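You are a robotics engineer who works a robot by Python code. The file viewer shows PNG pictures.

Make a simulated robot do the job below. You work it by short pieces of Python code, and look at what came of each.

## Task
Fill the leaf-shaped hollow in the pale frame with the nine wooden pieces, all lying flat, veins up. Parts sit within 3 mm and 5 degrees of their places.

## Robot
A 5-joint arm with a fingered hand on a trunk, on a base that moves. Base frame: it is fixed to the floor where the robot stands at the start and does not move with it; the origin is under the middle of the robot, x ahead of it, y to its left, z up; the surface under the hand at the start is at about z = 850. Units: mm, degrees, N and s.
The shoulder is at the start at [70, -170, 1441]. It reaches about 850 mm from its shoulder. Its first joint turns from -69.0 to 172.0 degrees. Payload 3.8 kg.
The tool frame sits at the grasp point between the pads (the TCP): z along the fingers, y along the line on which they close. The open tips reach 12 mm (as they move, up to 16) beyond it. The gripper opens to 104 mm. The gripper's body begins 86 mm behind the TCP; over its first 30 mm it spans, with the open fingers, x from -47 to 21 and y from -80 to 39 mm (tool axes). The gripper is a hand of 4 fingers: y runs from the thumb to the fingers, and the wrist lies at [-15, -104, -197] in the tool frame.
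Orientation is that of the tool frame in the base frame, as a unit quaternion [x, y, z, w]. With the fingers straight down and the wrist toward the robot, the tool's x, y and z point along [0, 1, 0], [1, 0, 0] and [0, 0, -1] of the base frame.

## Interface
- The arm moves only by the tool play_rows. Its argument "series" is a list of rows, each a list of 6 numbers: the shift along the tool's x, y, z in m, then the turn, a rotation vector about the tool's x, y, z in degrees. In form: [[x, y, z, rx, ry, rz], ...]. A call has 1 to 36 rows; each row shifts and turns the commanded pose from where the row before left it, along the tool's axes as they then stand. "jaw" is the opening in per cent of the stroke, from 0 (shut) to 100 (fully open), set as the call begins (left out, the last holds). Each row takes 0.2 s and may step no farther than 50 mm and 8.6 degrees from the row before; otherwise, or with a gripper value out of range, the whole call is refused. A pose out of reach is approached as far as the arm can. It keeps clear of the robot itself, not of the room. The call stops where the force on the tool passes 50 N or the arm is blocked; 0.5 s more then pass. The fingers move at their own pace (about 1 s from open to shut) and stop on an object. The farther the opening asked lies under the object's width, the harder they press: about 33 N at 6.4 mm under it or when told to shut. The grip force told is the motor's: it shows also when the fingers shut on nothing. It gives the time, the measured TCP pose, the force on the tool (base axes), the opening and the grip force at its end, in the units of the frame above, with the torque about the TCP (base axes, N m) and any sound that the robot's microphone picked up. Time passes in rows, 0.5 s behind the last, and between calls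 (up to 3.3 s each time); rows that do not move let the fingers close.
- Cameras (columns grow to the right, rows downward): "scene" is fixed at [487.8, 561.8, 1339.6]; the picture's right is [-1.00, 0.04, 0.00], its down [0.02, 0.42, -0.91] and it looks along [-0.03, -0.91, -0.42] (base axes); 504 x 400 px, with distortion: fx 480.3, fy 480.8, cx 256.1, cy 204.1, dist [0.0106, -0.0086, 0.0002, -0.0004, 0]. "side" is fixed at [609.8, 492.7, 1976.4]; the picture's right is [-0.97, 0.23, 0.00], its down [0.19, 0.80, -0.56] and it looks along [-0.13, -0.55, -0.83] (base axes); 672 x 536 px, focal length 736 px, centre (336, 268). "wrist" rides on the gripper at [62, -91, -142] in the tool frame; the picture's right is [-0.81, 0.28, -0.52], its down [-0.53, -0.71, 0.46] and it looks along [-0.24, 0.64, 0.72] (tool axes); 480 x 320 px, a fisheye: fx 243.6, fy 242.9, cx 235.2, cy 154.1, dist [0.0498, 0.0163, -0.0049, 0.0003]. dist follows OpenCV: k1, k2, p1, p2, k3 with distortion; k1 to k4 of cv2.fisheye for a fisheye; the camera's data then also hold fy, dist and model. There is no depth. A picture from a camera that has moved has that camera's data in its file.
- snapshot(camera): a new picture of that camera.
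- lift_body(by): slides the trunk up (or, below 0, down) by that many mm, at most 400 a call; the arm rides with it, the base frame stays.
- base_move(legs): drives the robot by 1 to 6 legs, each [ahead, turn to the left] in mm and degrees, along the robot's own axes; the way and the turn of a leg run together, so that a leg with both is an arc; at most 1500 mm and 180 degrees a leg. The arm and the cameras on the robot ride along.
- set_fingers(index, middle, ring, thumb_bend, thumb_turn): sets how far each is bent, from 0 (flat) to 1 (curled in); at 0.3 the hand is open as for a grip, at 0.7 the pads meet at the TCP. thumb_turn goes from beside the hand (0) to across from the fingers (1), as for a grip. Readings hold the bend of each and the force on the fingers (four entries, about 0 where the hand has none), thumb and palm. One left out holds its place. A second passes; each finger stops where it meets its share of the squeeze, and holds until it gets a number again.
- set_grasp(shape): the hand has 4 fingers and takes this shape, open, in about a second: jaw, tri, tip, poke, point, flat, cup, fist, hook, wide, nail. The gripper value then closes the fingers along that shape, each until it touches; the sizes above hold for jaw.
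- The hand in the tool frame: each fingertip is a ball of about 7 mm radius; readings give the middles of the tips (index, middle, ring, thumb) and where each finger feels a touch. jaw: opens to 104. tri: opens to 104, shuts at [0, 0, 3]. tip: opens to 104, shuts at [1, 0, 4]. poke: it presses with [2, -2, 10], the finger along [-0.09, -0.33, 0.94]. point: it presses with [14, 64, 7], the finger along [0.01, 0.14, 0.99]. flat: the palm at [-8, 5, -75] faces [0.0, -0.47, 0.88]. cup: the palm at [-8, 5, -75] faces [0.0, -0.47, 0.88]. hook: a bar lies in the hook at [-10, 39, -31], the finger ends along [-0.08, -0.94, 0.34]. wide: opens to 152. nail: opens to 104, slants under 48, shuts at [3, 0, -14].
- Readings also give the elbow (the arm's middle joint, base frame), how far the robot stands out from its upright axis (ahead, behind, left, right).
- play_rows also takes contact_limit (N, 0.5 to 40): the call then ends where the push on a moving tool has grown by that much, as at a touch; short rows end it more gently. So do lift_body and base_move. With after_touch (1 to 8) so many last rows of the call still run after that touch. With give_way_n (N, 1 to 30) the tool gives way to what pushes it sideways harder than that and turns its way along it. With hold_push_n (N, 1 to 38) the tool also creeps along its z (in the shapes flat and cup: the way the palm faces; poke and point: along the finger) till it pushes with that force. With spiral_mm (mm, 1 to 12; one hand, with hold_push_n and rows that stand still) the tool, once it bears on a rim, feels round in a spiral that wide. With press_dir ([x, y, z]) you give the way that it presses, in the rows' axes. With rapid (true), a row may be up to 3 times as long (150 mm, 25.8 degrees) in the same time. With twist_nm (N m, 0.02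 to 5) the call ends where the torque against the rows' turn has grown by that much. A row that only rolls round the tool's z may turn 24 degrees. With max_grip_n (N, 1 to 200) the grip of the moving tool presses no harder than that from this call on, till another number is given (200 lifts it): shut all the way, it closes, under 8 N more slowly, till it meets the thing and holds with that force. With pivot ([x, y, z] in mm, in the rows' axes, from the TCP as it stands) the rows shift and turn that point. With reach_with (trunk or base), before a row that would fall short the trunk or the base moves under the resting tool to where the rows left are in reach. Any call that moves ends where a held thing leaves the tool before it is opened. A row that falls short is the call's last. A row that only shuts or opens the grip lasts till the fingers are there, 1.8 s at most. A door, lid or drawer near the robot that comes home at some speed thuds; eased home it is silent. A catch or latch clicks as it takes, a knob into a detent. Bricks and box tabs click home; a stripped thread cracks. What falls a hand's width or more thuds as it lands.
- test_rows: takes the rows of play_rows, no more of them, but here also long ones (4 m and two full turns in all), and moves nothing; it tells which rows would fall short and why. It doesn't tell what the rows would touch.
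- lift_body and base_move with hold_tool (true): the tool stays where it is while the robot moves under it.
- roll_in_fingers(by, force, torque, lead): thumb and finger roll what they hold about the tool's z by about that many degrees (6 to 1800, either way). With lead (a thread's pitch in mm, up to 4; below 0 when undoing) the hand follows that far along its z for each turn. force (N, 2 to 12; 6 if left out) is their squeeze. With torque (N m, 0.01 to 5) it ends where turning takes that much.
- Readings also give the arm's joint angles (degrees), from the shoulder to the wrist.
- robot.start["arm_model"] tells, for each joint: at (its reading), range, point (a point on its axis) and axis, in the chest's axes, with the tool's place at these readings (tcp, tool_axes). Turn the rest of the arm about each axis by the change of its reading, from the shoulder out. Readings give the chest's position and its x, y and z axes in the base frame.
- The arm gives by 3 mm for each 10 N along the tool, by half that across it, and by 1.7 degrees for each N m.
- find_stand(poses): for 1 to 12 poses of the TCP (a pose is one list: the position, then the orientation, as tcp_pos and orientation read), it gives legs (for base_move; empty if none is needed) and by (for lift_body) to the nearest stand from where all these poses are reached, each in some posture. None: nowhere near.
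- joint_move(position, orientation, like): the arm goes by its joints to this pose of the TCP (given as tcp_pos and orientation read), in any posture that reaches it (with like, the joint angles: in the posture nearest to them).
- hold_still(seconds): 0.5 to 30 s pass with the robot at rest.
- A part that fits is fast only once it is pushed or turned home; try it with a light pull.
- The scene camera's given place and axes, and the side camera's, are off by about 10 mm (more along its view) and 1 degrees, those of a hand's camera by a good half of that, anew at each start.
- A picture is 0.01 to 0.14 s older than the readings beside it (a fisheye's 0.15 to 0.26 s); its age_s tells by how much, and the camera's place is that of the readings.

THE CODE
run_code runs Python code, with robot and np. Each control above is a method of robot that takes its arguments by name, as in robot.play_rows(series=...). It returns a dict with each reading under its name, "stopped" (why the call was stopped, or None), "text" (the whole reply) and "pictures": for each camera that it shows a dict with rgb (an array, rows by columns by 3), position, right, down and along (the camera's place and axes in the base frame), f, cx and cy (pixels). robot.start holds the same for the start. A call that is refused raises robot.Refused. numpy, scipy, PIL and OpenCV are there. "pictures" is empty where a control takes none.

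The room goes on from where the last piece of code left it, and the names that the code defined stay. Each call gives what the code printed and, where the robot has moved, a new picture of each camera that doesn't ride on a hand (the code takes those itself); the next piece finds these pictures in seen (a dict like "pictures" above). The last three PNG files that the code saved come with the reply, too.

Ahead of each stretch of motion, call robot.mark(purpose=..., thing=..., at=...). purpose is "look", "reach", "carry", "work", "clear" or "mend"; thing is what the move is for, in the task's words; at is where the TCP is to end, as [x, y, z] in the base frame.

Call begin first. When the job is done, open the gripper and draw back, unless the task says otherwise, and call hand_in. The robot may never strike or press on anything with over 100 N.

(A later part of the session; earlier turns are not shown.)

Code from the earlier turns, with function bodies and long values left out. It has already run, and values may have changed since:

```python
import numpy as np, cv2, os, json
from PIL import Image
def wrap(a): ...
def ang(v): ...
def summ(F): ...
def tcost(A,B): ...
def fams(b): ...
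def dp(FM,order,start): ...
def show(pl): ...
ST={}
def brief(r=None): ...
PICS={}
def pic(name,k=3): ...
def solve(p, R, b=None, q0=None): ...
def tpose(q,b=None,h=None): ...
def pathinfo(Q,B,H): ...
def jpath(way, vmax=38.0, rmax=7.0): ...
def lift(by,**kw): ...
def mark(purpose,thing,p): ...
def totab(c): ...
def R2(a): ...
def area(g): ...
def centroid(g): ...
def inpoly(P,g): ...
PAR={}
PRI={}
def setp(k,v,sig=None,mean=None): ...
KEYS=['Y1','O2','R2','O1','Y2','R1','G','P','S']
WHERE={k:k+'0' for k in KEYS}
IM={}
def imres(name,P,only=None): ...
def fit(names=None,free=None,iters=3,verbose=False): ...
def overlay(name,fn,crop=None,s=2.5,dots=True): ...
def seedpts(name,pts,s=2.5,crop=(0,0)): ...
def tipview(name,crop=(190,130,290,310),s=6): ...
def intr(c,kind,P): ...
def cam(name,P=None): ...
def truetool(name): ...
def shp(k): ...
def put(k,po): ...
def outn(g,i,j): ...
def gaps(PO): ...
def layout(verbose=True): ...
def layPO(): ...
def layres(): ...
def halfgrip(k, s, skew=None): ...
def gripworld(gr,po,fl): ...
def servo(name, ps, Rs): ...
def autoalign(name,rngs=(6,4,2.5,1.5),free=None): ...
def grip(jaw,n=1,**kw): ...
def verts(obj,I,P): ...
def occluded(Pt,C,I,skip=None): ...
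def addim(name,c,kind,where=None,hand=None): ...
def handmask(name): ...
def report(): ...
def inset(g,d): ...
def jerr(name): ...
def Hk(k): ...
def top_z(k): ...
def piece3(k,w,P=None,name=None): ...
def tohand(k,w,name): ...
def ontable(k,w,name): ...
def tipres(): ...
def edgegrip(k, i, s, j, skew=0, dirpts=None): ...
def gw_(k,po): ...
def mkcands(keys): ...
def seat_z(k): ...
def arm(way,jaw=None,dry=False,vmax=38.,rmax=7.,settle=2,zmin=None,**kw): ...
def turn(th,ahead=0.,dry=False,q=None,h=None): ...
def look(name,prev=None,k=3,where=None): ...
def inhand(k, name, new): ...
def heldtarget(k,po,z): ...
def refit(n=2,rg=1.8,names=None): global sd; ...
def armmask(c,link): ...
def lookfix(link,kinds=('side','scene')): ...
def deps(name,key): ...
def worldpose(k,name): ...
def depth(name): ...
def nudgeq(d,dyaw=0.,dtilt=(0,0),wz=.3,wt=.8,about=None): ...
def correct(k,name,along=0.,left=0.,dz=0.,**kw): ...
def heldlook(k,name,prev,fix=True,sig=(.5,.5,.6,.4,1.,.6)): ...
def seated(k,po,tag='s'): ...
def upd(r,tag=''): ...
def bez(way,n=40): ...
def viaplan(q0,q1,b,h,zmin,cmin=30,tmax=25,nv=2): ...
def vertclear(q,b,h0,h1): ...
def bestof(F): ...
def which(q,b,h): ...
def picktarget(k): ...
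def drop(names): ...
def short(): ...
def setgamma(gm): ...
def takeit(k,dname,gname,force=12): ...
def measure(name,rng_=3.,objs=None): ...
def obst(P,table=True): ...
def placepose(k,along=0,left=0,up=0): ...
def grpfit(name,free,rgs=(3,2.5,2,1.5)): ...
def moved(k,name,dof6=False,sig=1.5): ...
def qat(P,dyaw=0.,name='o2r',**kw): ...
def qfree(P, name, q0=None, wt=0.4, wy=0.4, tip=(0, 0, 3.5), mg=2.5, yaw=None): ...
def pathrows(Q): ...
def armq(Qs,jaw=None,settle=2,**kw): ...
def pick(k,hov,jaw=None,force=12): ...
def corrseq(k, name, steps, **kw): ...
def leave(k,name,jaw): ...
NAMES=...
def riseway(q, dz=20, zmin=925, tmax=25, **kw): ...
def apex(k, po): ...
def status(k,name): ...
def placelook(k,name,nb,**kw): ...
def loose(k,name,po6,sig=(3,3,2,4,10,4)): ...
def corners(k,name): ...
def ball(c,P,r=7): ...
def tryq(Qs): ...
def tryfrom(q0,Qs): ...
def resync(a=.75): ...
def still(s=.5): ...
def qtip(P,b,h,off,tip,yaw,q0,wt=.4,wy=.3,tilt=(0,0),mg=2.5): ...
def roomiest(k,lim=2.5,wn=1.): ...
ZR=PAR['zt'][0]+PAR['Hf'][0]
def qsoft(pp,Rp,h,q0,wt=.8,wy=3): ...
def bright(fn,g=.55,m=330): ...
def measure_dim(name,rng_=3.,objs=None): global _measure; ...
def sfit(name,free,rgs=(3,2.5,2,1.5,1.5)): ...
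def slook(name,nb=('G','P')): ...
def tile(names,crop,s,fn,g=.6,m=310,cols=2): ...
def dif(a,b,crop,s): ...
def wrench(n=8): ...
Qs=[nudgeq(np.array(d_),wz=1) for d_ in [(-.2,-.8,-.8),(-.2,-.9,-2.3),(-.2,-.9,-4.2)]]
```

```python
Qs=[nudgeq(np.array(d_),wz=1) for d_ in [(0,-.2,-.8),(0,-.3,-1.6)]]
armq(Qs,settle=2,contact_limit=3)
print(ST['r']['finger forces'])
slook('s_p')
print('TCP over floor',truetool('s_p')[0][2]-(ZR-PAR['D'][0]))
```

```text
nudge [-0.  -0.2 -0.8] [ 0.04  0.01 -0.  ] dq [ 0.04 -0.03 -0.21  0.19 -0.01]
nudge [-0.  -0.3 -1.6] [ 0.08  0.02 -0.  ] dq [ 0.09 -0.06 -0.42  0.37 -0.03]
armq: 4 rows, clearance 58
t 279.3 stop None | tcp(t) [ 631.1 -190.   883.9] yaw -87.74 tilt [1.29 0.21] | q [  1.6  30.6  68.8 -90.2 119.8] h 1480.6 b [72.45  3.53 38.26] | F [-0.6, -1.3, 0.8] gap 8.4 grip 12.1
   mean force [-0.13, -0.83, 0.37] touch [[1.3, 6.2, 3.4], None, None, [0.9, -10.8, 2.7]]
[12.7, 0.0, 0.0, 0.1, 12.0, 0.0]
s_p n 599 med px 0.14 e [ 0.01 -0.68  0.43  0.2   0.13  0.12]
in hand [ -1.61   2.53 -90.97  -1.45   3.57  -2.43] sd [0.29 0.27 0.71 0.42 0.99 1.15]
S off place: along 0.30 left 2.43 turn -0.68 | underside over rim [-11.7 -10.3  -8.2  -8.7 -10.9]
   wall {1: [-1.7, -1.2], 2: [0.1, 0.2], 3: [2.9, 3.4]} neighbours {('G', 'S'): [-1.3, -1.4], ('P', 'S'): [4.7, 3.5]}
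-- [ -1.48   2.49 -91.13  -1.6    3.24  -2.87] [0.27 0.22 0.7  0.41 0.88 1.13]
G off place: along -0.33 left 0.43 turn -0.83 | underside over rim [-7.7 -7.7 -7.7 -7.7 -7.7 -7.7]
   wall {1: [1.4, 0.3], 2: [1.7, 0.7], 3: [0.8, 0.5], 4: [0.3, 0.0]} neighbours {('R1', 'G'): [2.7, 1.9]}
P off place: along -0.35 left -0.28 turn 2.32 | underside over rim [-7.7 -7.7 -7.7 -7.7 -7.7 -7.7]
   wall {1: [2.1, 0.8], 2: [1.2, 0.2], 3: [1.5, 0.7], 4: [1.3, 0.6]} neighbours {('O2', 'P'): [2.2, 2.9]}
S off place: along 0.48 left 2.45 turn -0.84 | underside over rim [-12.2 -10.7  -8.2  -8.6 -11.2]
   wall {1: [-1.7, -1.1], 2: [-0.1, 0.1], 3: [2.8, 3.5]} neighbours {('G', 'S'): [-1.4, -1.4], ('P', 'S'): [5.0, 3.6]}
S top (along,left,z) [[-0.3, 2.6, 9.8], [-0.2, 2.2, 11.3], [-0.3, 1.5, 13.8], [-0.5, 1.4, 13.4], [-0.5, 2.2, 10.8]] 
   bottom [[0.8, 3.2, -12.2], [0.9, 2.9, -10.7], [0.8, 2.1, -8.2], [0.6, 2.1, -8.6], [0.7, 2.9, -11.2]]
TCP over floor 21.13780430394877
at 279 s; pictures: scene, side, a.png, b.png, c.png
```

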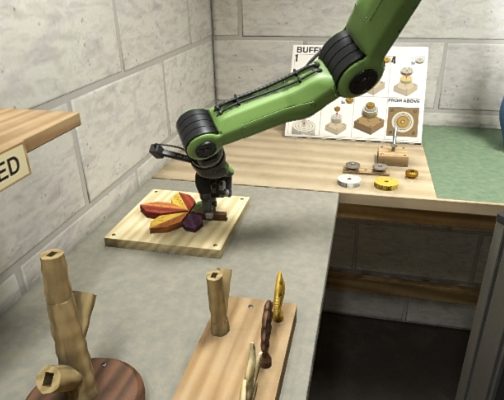

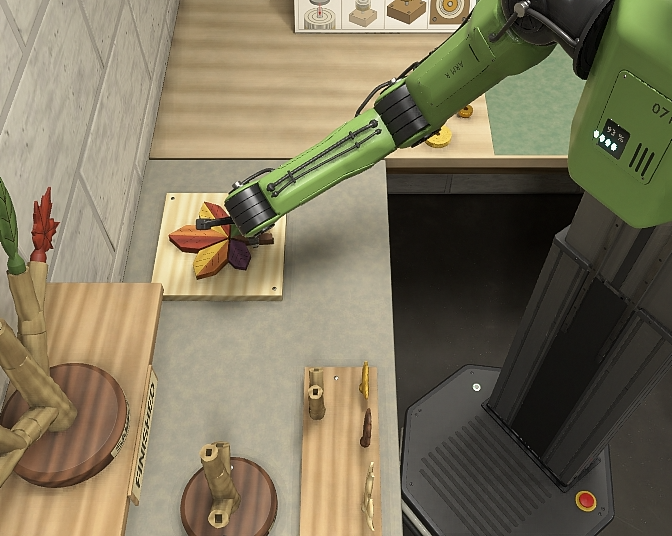

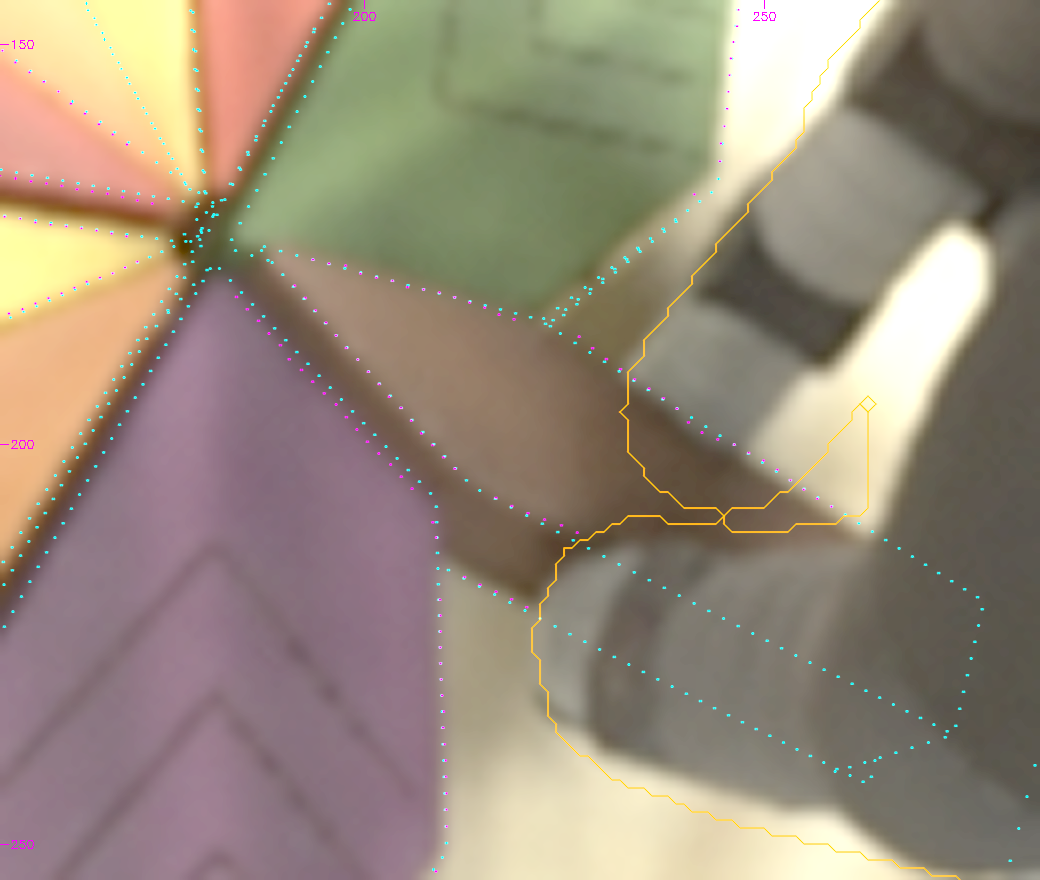

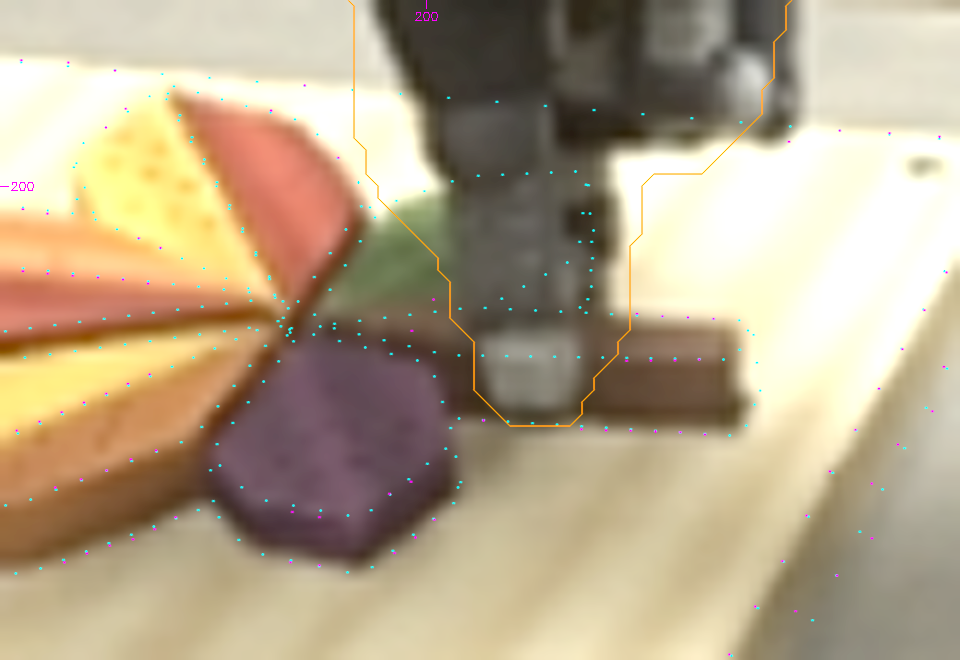

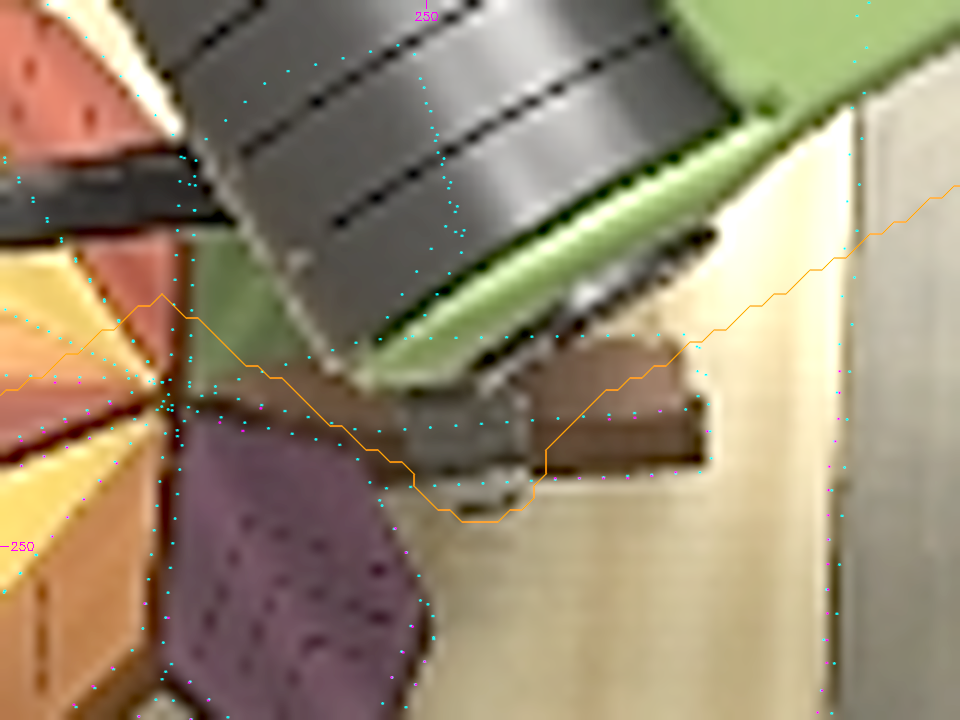

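```python
p,R=truetool('s_p')
mark('clear',NAMES['S'],p+[0,0,35])
grip(24)
seated('S',layPO()['S'])
Qs=[nudgeq(np.array([0,0,dz]),wz=1,wt=.3) for dz in (6,18,35)]
print(tryq(Qs))
armq(Qs,settle=2,contact_limit=5)
look('s_q'); autoalign('s_q',(4,3,2),['e_s_q']); lookfix('s_q')
f_=loose('S','s_q',np.r_[layPO()['S'],0,0,0],sig=(1,.6,1,2,2,2))
fs=[moved(j,'s_q',sig=1.) for j in KEYS if j!='S']
s_=sfit('s_q',fs+[f_],(3,2.5,2,1.5))
for j in KEYS: status(j,'s_q')
print(PAR[f_],s_[f_])
overlay('s_q','a.png',crop=(60,50,300,290),s=4.5); bright('a.png',.7,290)
overlay('s_q_scene','b.png',crop=(130,180,245,245),s=9); bright('b.png',.7,290)
```

```text
t 281.2 stop None | tcp(t) [ 631.1 -189.8  883.6] yaw -87.74 tilt [1.29 0.21] | q [  1.7  30.5  68.8 -90.1 119.8] h 1480.6 b [72.48  3.51 38.26] | F [0.6, -0.7, 0.6] gap 25.7 grip 0.1
   tips [0.4, 20.5, 3.5] [-0.3, -21.4, 2.6] [0.1, 0.0, 0.0, 0.1, 0.0, 0.0] {}
nudge [0. 0. 6.] [-0.38 -0.1   0.  ] dq [-0.38  0.32  1.53 -1.33  0.11]
nudge [ 0.  0. 18.] [-1.15 -0.28  0.  ] dq [-1.06  0.97  4.45 -3.94  0.3 ]
nudge [ 0.  0. 35.] [-2.22 -0.53  0.  ] dq [-1.85  1.9   8.3  -7.52  0.48]
every row is in reach
armq: 5 rows, clearance 58
t 283.2 stop None | tcp(t) [ 631.6 -189.7  919.5] yaw -87.63 tilt [-0.85  0.66] | q [ -0.2  32.5  77.3 -97.8 120.2] h 1480.6 b [72.48  3.51 38.26] | F [0.4, -0.5, 0.6] gap 25.7 grip 0.2
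   mean force [0.44, -0.11, 0.03] touch None
s_q n 520 med px 0.15 e [-0.18 -0.58  0.16  0.17  0.18  0.02]
Y1 off place: along 1.31 left -0.08 turn 0.53 | underside over rim [-7.7 -7.7 -7.7 -7.7]
   wall {1: [0.3, 0.8], 2: [-0.1, -0.1]} neighbours {('Y1', 'O2'): [-0.6, 1.3], ('R2', 'Y1'): [1.4, 2.3]}
   apex 0.2
O2 off place: along 0.79 left -1.21 turn 1.55 | underside over rim [-7.7 -7.7 -7.7 -7.7]
   wall {1: [2.2, 1.3], 2: [0.9, 0.2]} neighbours {('Y1', 'O2'): [-0.6, 1.3], ('O2', 'P'): [2.7, 3.2]}
   apex 2.1
R2 off place: along 0.01 left -0.15 turn -0.08 | underside over rim [-7.7 -7.7 -7.7 -7.7]
   wall {1: [1.0, 1.2], 2: [0.9, 0.9]} neighbours {('O1', 'R2'): [-0.1, 1.7], ('R2', 'Y1'): [1.4, 2.3]}
   apex 1.5
O1 off place: along 0.62 left 0.53 turn -0.89 | underside over rim [-7.7 -7.7 -7.7 -7.7]
   wall {1: [1.8, 1.2], 2: [0.6, 0.0]} neighbours {('O1', 'R2'): [-0.1, 1.7], ('O1', 'Y2'): [0.9, 2.2]}
   apex 2.0
Y2 off place: along -0.60 left -0.33 turn -1.97 | underside over rim [-7.7 -7.7 -7.7 -7.7]
   wall {1: [1.1, 2.0], 2: [1.7, 2.8]} neighbours {('Y2', 'R1'): [-0.4, 0.1], ('O1', 'Y2'): [0.9, 2.2]}
   apex 1.2
R1 off place: along -0.53 left 1.27 turn -2.20 | underside over rim [-7.7 -7.7 -7.7 -7.7]
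   wall {1: [2.6, 1.4], 2: [1.8, 0.2]} neighbours {('Y2', 'R1'): [-0.4, 0.1], ('R1', 'G'): [3.2, 2.1]}
   apex 1.9
G off place: along -0.54 left 0.13 turn -0.59 | underside over rim [-7.7 -7.7 -7.7 -7.7 -7.7 -7.7]
   wall {1: [1.0, 0.1], 2: [1.6, 0.7], 3: [1.0, 0.9], 4: [0.6, 0.4]} neighbours {('R1', 'G'): [3.2, 2.1], ('G', 'S'): [1.1, 0.8]}
P off place: along -0.15 left -0.17 turn 1.83 | underside over rim [-7.7 -7.7 -7.7 -7.7 -7.7 -7.7]
   wall {1: [1.8, 0.7], 2: [0.9, 0.2], 3: [1.3, 0.6], 4: [1.2, 0.6]} neighbours {('O2', 'P'): [2.7, 3.2], ('P', 'S'): [2.4, 1.7]}
S off place: along 1.25 left 0.50 turn 0.12 | underside over rim [-8.7 -8.7 -8.8 -9.  -8.9]
   wall {1: [0.5, 0.2], 2: [-0.7, -0.7], 3: [1.4, 1.2]} neighbours {('G', 'S'): [1.0, 0.6], ('P', 'S'): [2.6, 1.8]}
[ 632.22 -187.21 -177.92   -1.14    0.66    0.14] [0.58 0.2  0.58 0.34 0.77 0.92]
at 283 s; pictures: scene, side, a.png, b.png
```

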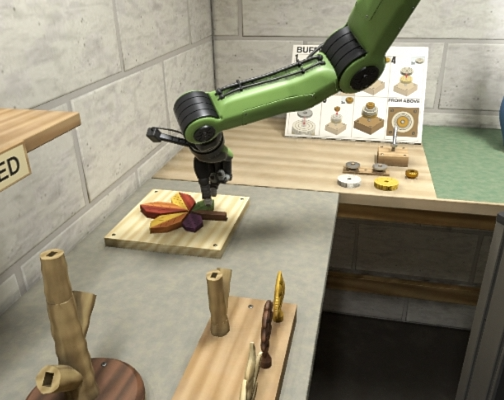

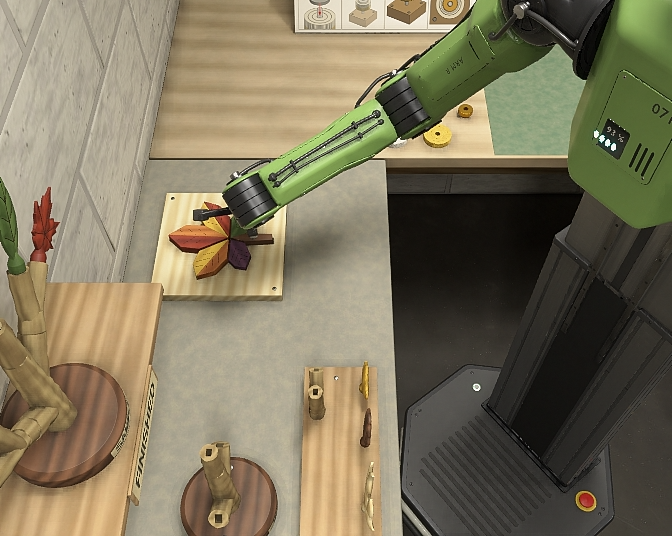

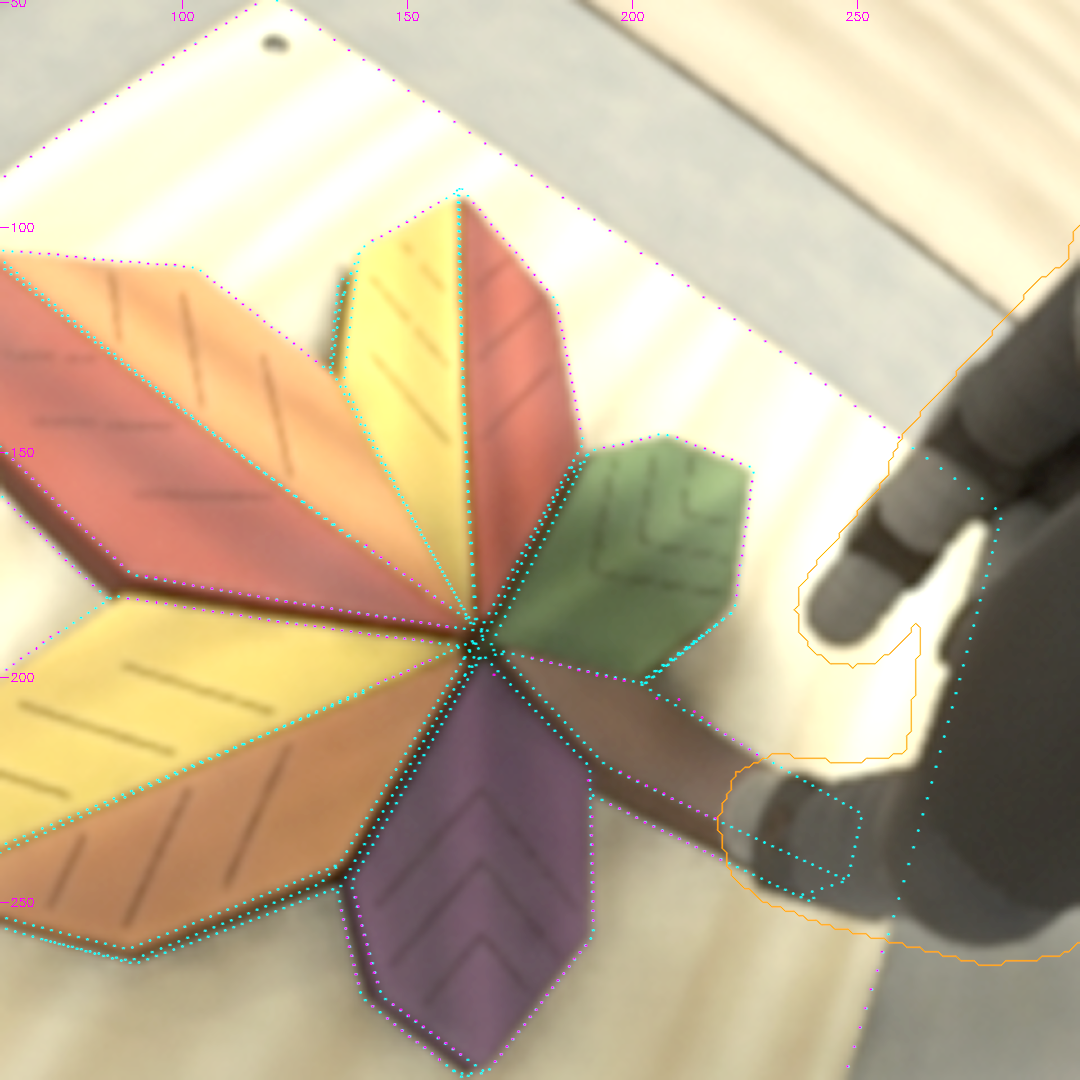

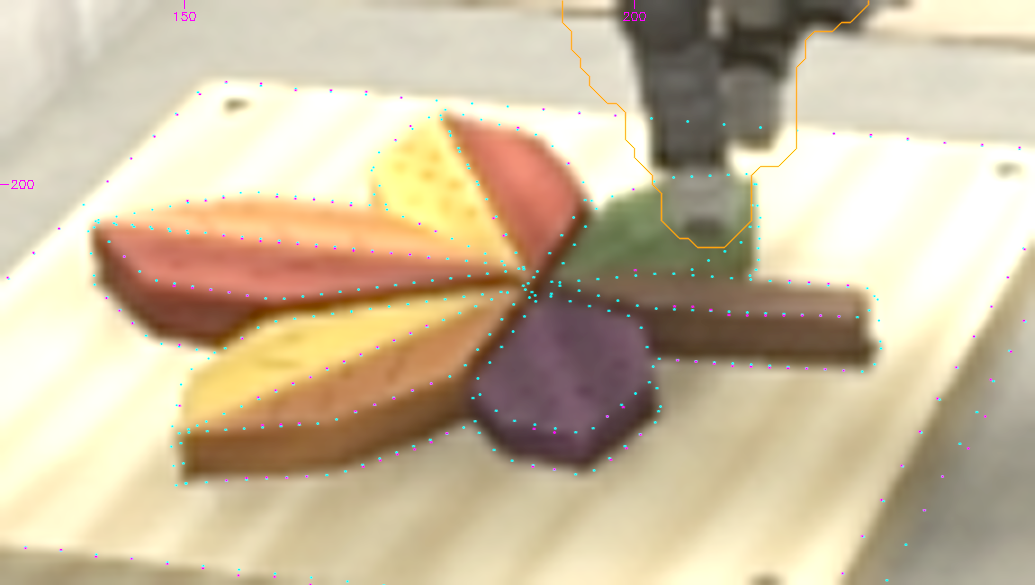

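```python
keep={k:PAR['po_'+WHERE[k]].copy() for k in KEYS}
for k in KEYS:
    w='po_'+WHERE[k]; PRI[w]=(np.r_[keep[k][:3],0,0,0],np.array([.7,.7,.7,2,3,3]))
s_=sfit('s_q',['po_'+WHERE[k] for k in KEYS],(2.5,2,1.5))
for k in KEYS:
    w='po_'+WHERE[k]; tg=layPO()[k]; d=R2(tg[2]).T@(PAR[w][:2]-tg[:2]); print(k,'off',d.round(1),'turn %.1f'%wrap(PAR[w][2]-tg[2]),'dz,tilts',PAR[w][3:].round(1),'sd',s_[w][3:].round(1))
resync()
# retreat candidates: up and back toward the robot, hand upright-ish
for P,yaw in [((540,-190,990),-70),((520,-170,1000),-60),((500,-200,1000),-60),((520,-250,1000),-80)]:
    q=qtip(np.array(P,float),ST['b'],ST['h'],np.zeros(3),np.zeros(3),yaw,ST['q'],wt=.4,wy=.1)
    p,R=tpose(q); Q,W,cl=arm([q],dry=True); print(P,q.round(1),p.round(0),'yaw %.0f'%ang(R[:,1]),W[:4].round(0).tolist())
```

```text
Y1 off [ 1.6 -0.1] turn 0.6 dz,tilts [-0.2 -2.1  0.9] sd [0.7 1.5 1.3]
O2 off [ 0.9 -1.1] turn 1.4 dz,tilts [ 0.2 -0.5  0.2] sd [0.3 0.9 0.5]
R2 off [ 0.1 -0.3] turn 0.0 dz,tilts [-0.3  0.1 -0.2] sd [0.2 0.8 0.6]
O1 off [0.8 0.2] turn -0.8 dz,tilts [-0.2  0.7  0.1] sd [0.5 1.1 0.8]
Y2 off [-0.7 -0.5] turn -2.1 dz,tilts [ 0.3  0.1 -0.4] sd [1.4 2.5 2.1]
R1 off [-0.6  1.4] turn -2.3 dz,tilts [-0.  -1.4 -0.3] sd [1.  1.7 1.3]
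G off [-0.3 -0. ] turn -0.4 dz,tilts [-0.6  1.1 -0.7] sd [0.6 1.6 1. ]
P off [-0.2  0.2] turn 1.5 dz,tilts [-2.   2.6 -2.9] sd [0.3 0.8 0.5]
S off [-0.4  0.6] turn 0.4 dz,tilts [-1.9  1.1 -1.5] sd [0.3 0.8 0.9]
resync [ -0.22  32.49  77.29 -97.75 120.23]
arm: 7 rows, clearance 94, tcp z 921..990, tilt max 3, end [ 540. -190.  990.]
(540, -190, 990) [ -25.4   39.6  115.1 -103.9  117.1] [ 540. -190.  990.] yaw -66 [[632.0, -190.0, 921.0], [627.0, -192.0, 925.0], [618.0, -195.0, 933.0], [602.0, -197.0, 946.0]]
arm: 7 rows, clearance 94, tcp z 921..1000, tilt max 2, end [ 520. -170. 1000.]
(520, -170, 1000) [ -28.2   39.1  121.3 -103.7  113.7] [ 520. -170. 1000.] yaw -60 [[632.0, -190.0, 921.0], [627.0, -191.0, 925.0], [616.0, -191.0, 934.0], [597.0, -189.0, 949.0]]
arm: 8 rows, clearance 94, tcp z 921..1000, tilt max 5, end [ 500. -200. 1000.]
(500, -200, 1000) [-37.8  44.4 124.3 -98.  119.2] [ 500. -200. 1000.] yaw -56 [[632.0, -190.0, 921.0], [627.0, -194.0, 924.0], [617.0, -202.0, 931.0], [600.0, -209.0, 943.0]]
arm: 8 rows, clearance 94, tcp z 921..1000, tilt max 10, end [ 520. -250. 1000.]
(520, -250, 1000) [-44.   52.4 120.1 -91.9 128.8] [ 520. -250. 1000.] yaw -57 [[632.0, -190.0, 921.0], [628.0, -199.0, 924.0], [620.0, -217.0, 932.0], [606.0, -239.0, 946.0]]
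at 283 s; pictures: scene, side
```

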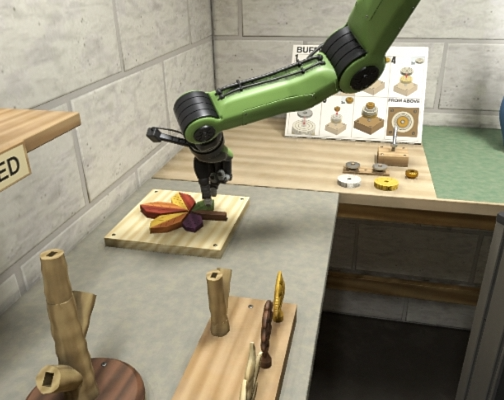

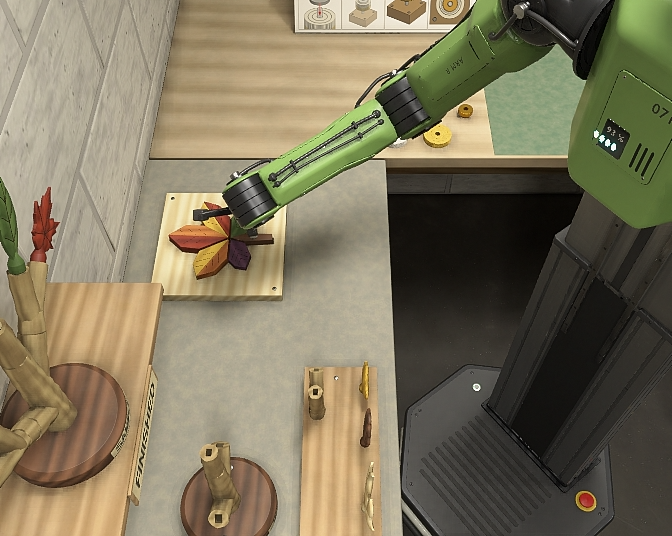

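```python
for k in KEYS: PAR['po_'+WHERE[k]][:]=keep[k]
q=qtip(np.array((520,-170,1000.)),ST['b'],ST['h'],np.zeros(3),np.zeros(3),-60,ST['q'],wt=.4,wy=.1)
mark('clear','the leaf puzzle',tpose(q)[0])
arm([q],jaw=100,settle=2)
look('z_a'); autoalign('z_a',(5,3,2),['e_z_a']); lookfix('z_a')
overlay('z_a','a.png',s=2.5)
tile(['s_b_side','z_a_side'],(160,190,285,290),5,'b.png',.9,265)
tile(['s_b_scene','z_a_scene'],(130,185,240,245),9,'c.png',.8,275,cols=1)
```

```text
arm: 7 rows, clearance 94, tcp z 921..1000, tilt max 2, end [ 520. -170. 1000.]
t 285.3 stop None | tcp(t) [ 519.7 -169.1  999.3] yaw -59.70 tilt [-0.24  0.08] | q [ -28.1   39.1  121.3 -103.8  113.7] h 1480.6 b [72.48  3.51 38.26] | F [-0.4, 0.2, -0.5] gap 102.7 grip 0.0
   q err [ 0.1  -0.04 -0.04 -0.1   0.01]
z_a n 360 med px 0.12 e [ 0.83 -0.35  0.86 -0.03  0.21  0.01]
at 285 s; pictures: scene, side, a.png, b.png, c.png
```

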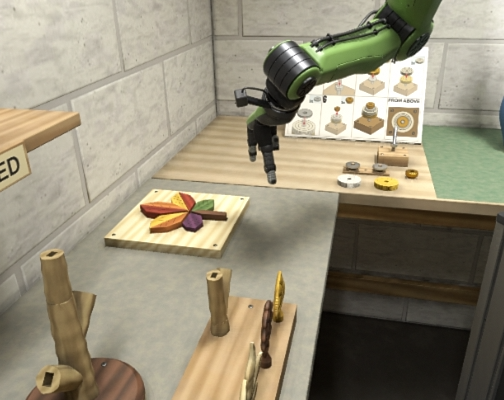

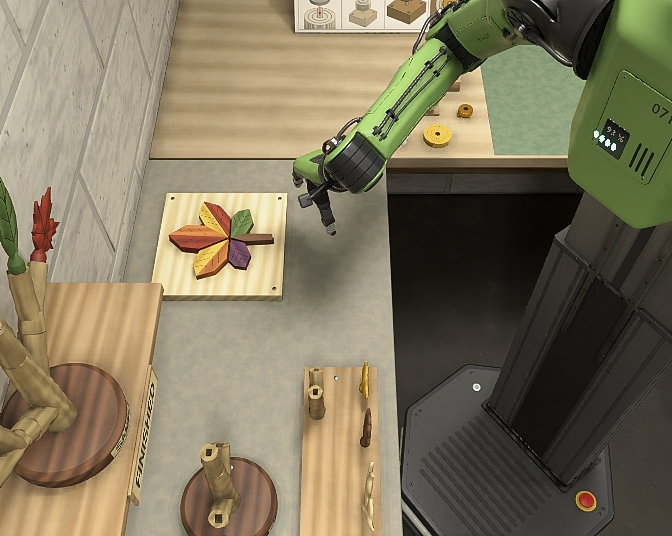

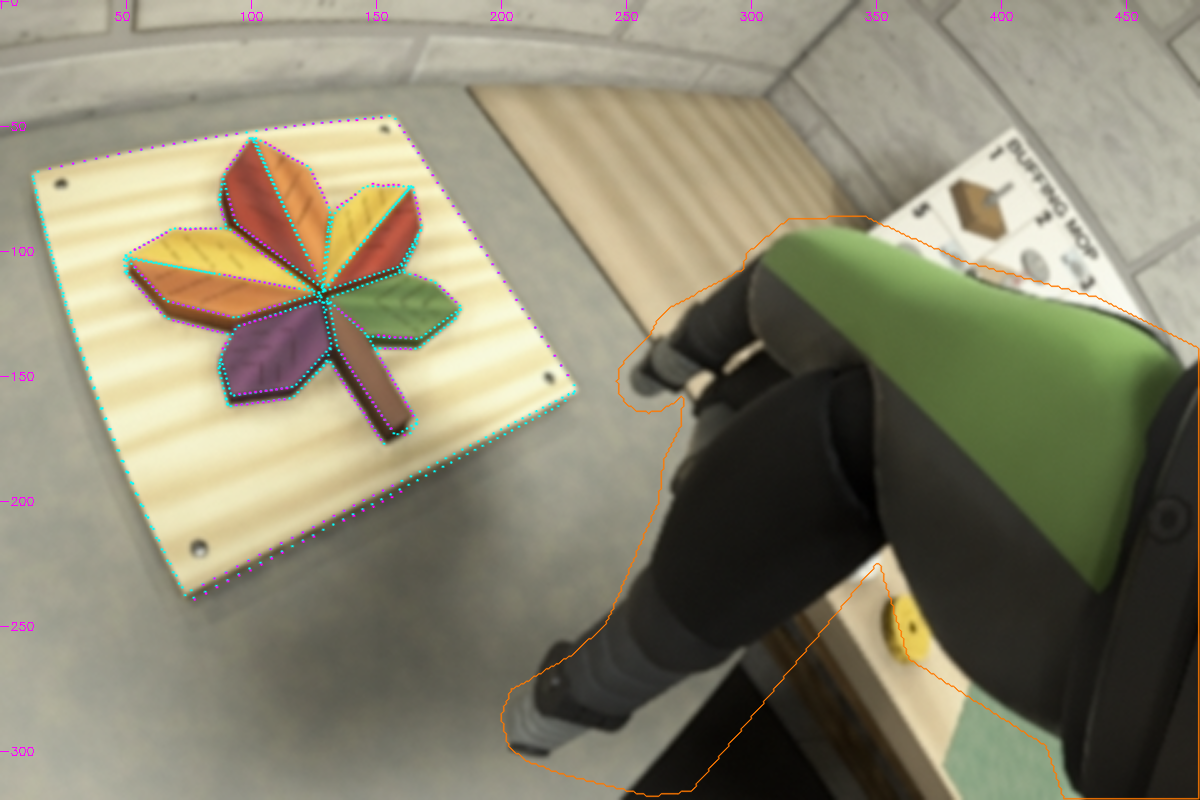

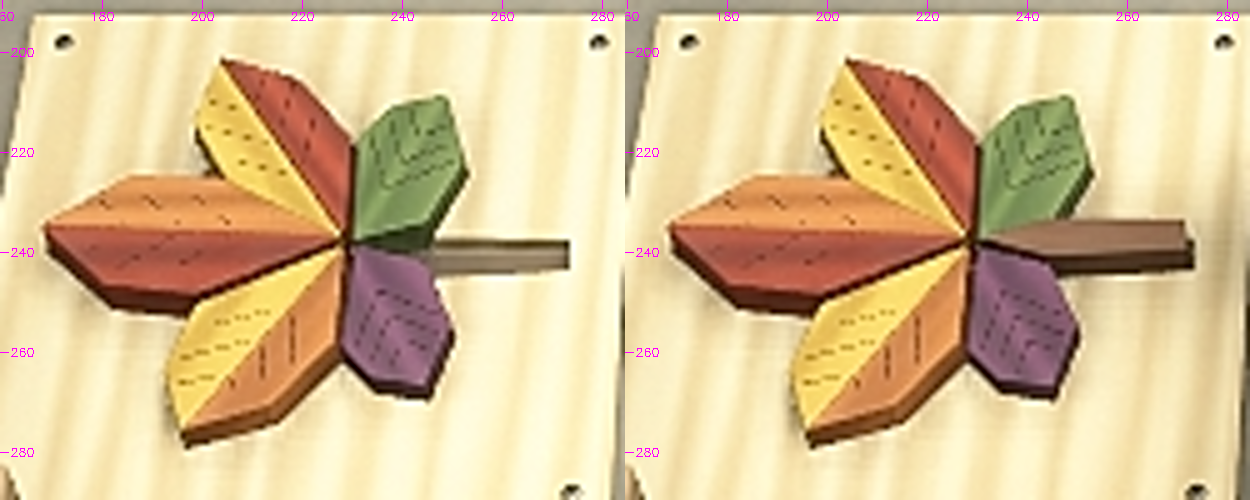

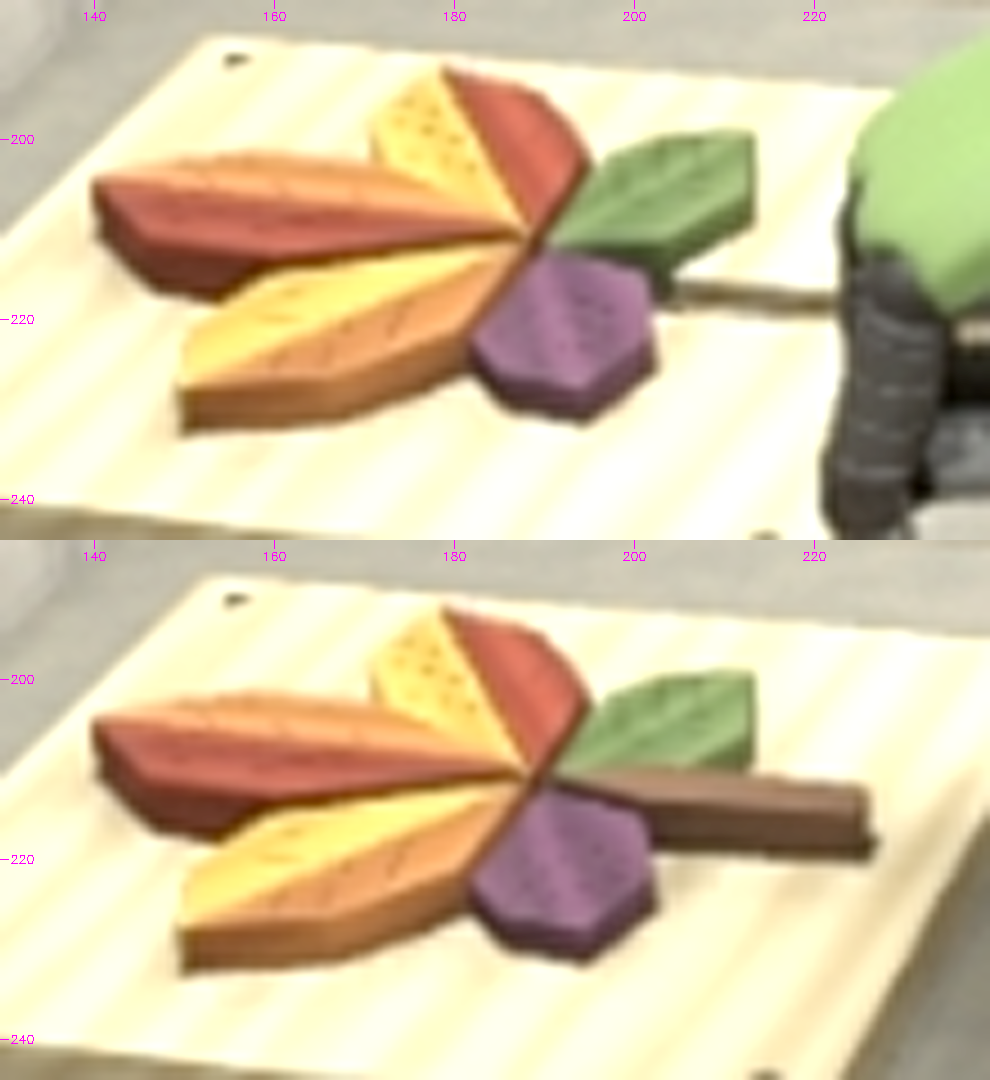

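```python
grp=[n for n in IM if n in('s_q','z_a') or IM[n].get('link') in('s_q','z_a')]; print(grp,[IM[n]['where']==WHERE for n in grp])
fr=['po_'+WHERE[k] for k in KEYS]
for dof in ([1e-3]*3,[2,3,3]):
    for k in KEYS:
        w='po_'+WHERE[k]; PAR[w][3:]=0; PRI[w]=(np.r_[keep[k][:3],0,0,0],np.array([1.5,1.5,1.5]+(dof if k!='S' else [2,3,3])))
    for rg in(2.5,2,1.5):
        for n in grp: measure(n,rg)
        s_=fit(grp,['e_s_q','e_z_a']+fr)
    for k in KEYS:
        w='po_'+WHERE[k]; tg=layPO()[k]; d=R2(tg[2]).T@(PAR[w][:2]-tg[:2]); print(k,'off',d.round(1),'|%.1f|'%np.linalg.norm(d),'turn %.1f'%wrap(PAR[w][2]-tg[2]),'dz,tilts',PAR[w][3:].round(1),'sd',s_[w].round(1))
    print()
for cam_,fn in(('side','a.png'),('scene','b.png')):
    A=robot.start['pictures'][cam_]['rgb']; B=robot.snapshot(camera=cam_)['pictures'][cam_]['rgb']
    Dd=np.clip(np.abs(A.astype(int)-B.astype(int))*3,0,255).astype(np.uint8)
    Image.fromarray(np.hstack([A,B,Dd])).save(fn)
```

```text
['s_q', 's_q_side', 's_q_scene', 'z_a', 'z_a_side', 'z_a_scene'] [True, True, True, True, True, True]
Y1 off [ 1.2 -0. ] |1.2| turn 0.5 dz,tilts [0. 0. 0.] sd [0.1 0.1 0.2 0.  0.  0. ]
O2 off [ 0.7 -1.2] |1.4| turn 1.4 dz,tilts [0. 0. 0.] sd [0.1 0.2 0.2 0.  0.  0. ]
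R2 off [ 0.1 -0.1] |0.1| turn -0.1 dz,tilts [0. 0. 0.] sd [0.1 0.1 0.1 0.  0.  0. ]
O1 off [0.4 0.4] |0.6| turn -0.8 dz,tilts [0. 0. 0.] sd [0.2 0.1 0.3 0.  0.  0. ]
Y2 off [-1.2  0.8] |1.4| turn -2.5 dz,tilts [0. 0. 0.] sd [0.3 0.5 0.8 0.  0.  0. ]
R1 off [-0.5  1.3] |1.3| turn -2.1 dz,tilts [0. 0. 0.] sd [0.3 0.3 0.5 0.  0.  0. ]
G off [-0.5  0.4] |0.6| turn -1.4 dz,tilts [0. 0. 0.] sd [0.1 0.1 0.4 0.  0.  0. ]
P off [-0.  -0.2] |0.2| turn 1.7 dz,tilts [0. 0. 0.] sd [0.1 0.1 0.3 0.  0.  0. ]
S off [-1.4  0.1] |1.4| turn 0.5 dz,tilts [-1.1  0.3  0.2] sd [0.3 0.2 0.5 0.2 0.6 0.8]

Y1 off [ 1.5 -0.4] |1.5| turn 0.1 dz,tilts [-0.7 -0.9  1.5] sd [0.2 0.2 0.3 0.3 0.9 0.6]
O2 off [ 0.6 -1.1] |1.3| turn 1.5 dz,tilts [ 0.1 -0.4 -0.1] sd [0.3 0.3 0.6 0.3 0.6 0.7]
R2 off [ 0.5 -0.3] |0.5| turn -0.1 dz,tilts [-0.3  0.1 -0.3] sd [0.2 0.1 0.2 0.2 0.8 0.4]
O1 off [ 0.  -0.3] |0.3| turn 0.4 dz,tilts [-0.7  1.7 -1.7] sd [0.3 0.2 0.3 0.3 0.6 0.5]
Y2 off [-1.6 -0.1] |1.6| turn -2.6 dz,tilts [ 1.4 -0.  -0.8] sd [0.5 0.6 1.  1.3 2.5 2. ]
R1 off [-0.7  1.6] |1.7| turn -2.3 dz,tilts [ 0.4 -0.8  0.1] sd [0.5 0.6 0.9 1.  1.8 1.7]
G off [-0.7  0.4] |0.8| turn -1.1 dz,tilts [ 0.1 -1.2 -0.4] sd [0.2 0.5 0.5 0.4 0.6 0.9]
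P off [-0.1 -0.2] |0.2| turn 1.7 dz,tilts [-0.8  0.6 -1.8] sd [0.1 0.1 0.3 0.2 0.5 0.3]
S off [-1.3  0.1] |1.3| turn 0.6 dz,tilts [-1.1  0.2  0.2] sd [0.3 0.2 0.5 0.2 0.6 0.7]
at 285 s; pictures: b.png
```

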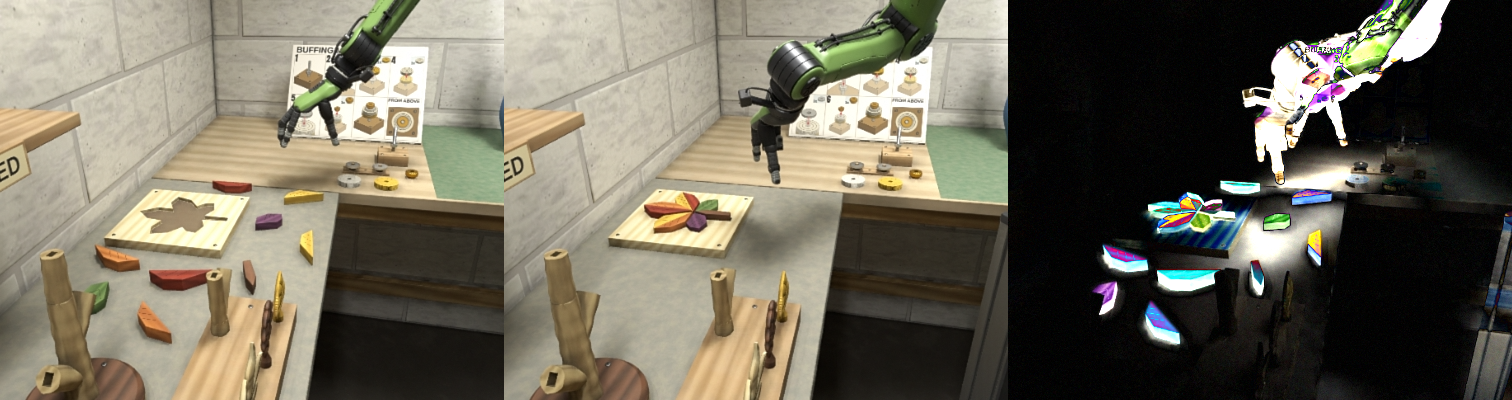

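```python
A=robot.start['pictures']['side']['rgb']; B=robot.snapshot(camera='side')['pictures']['side']['rgb']
Dd=np.clip(np.abs(A.astype(int)-B.astype(int))*3,0,255).astype(np.uint8)
Image.fromarray(np.hstack([A,B])).save('d.png'); Image.fromarray(Dd).save('e.png')
```

```text
at 285 s; pictures: d.png, e.png
```

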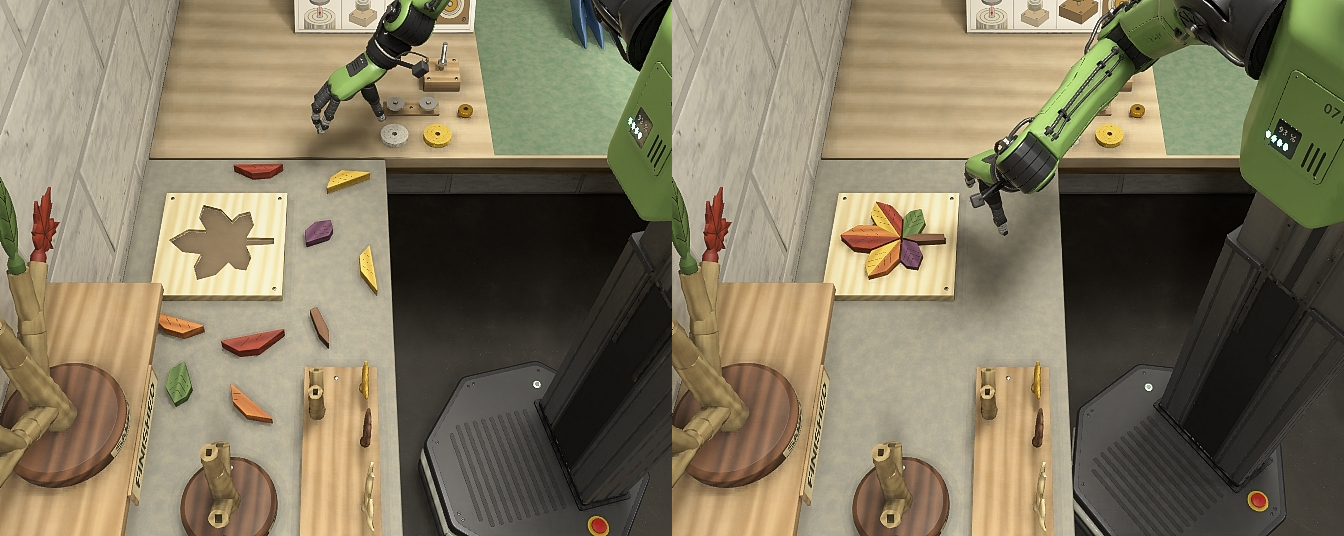

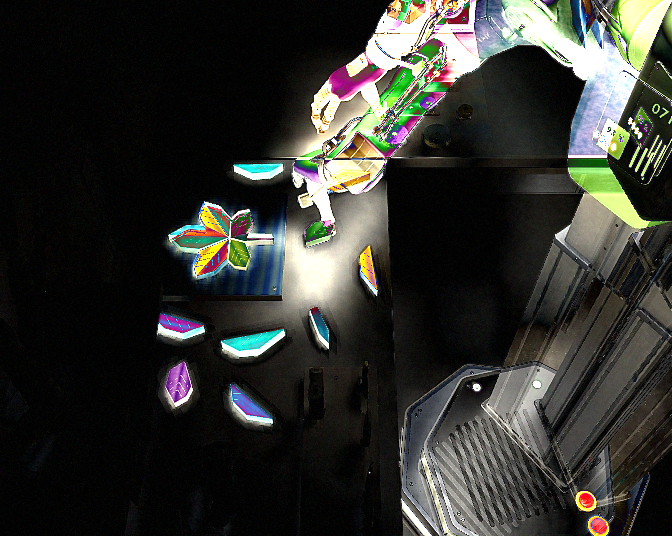

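Request:
hand_in()

```text
Handed in.
```

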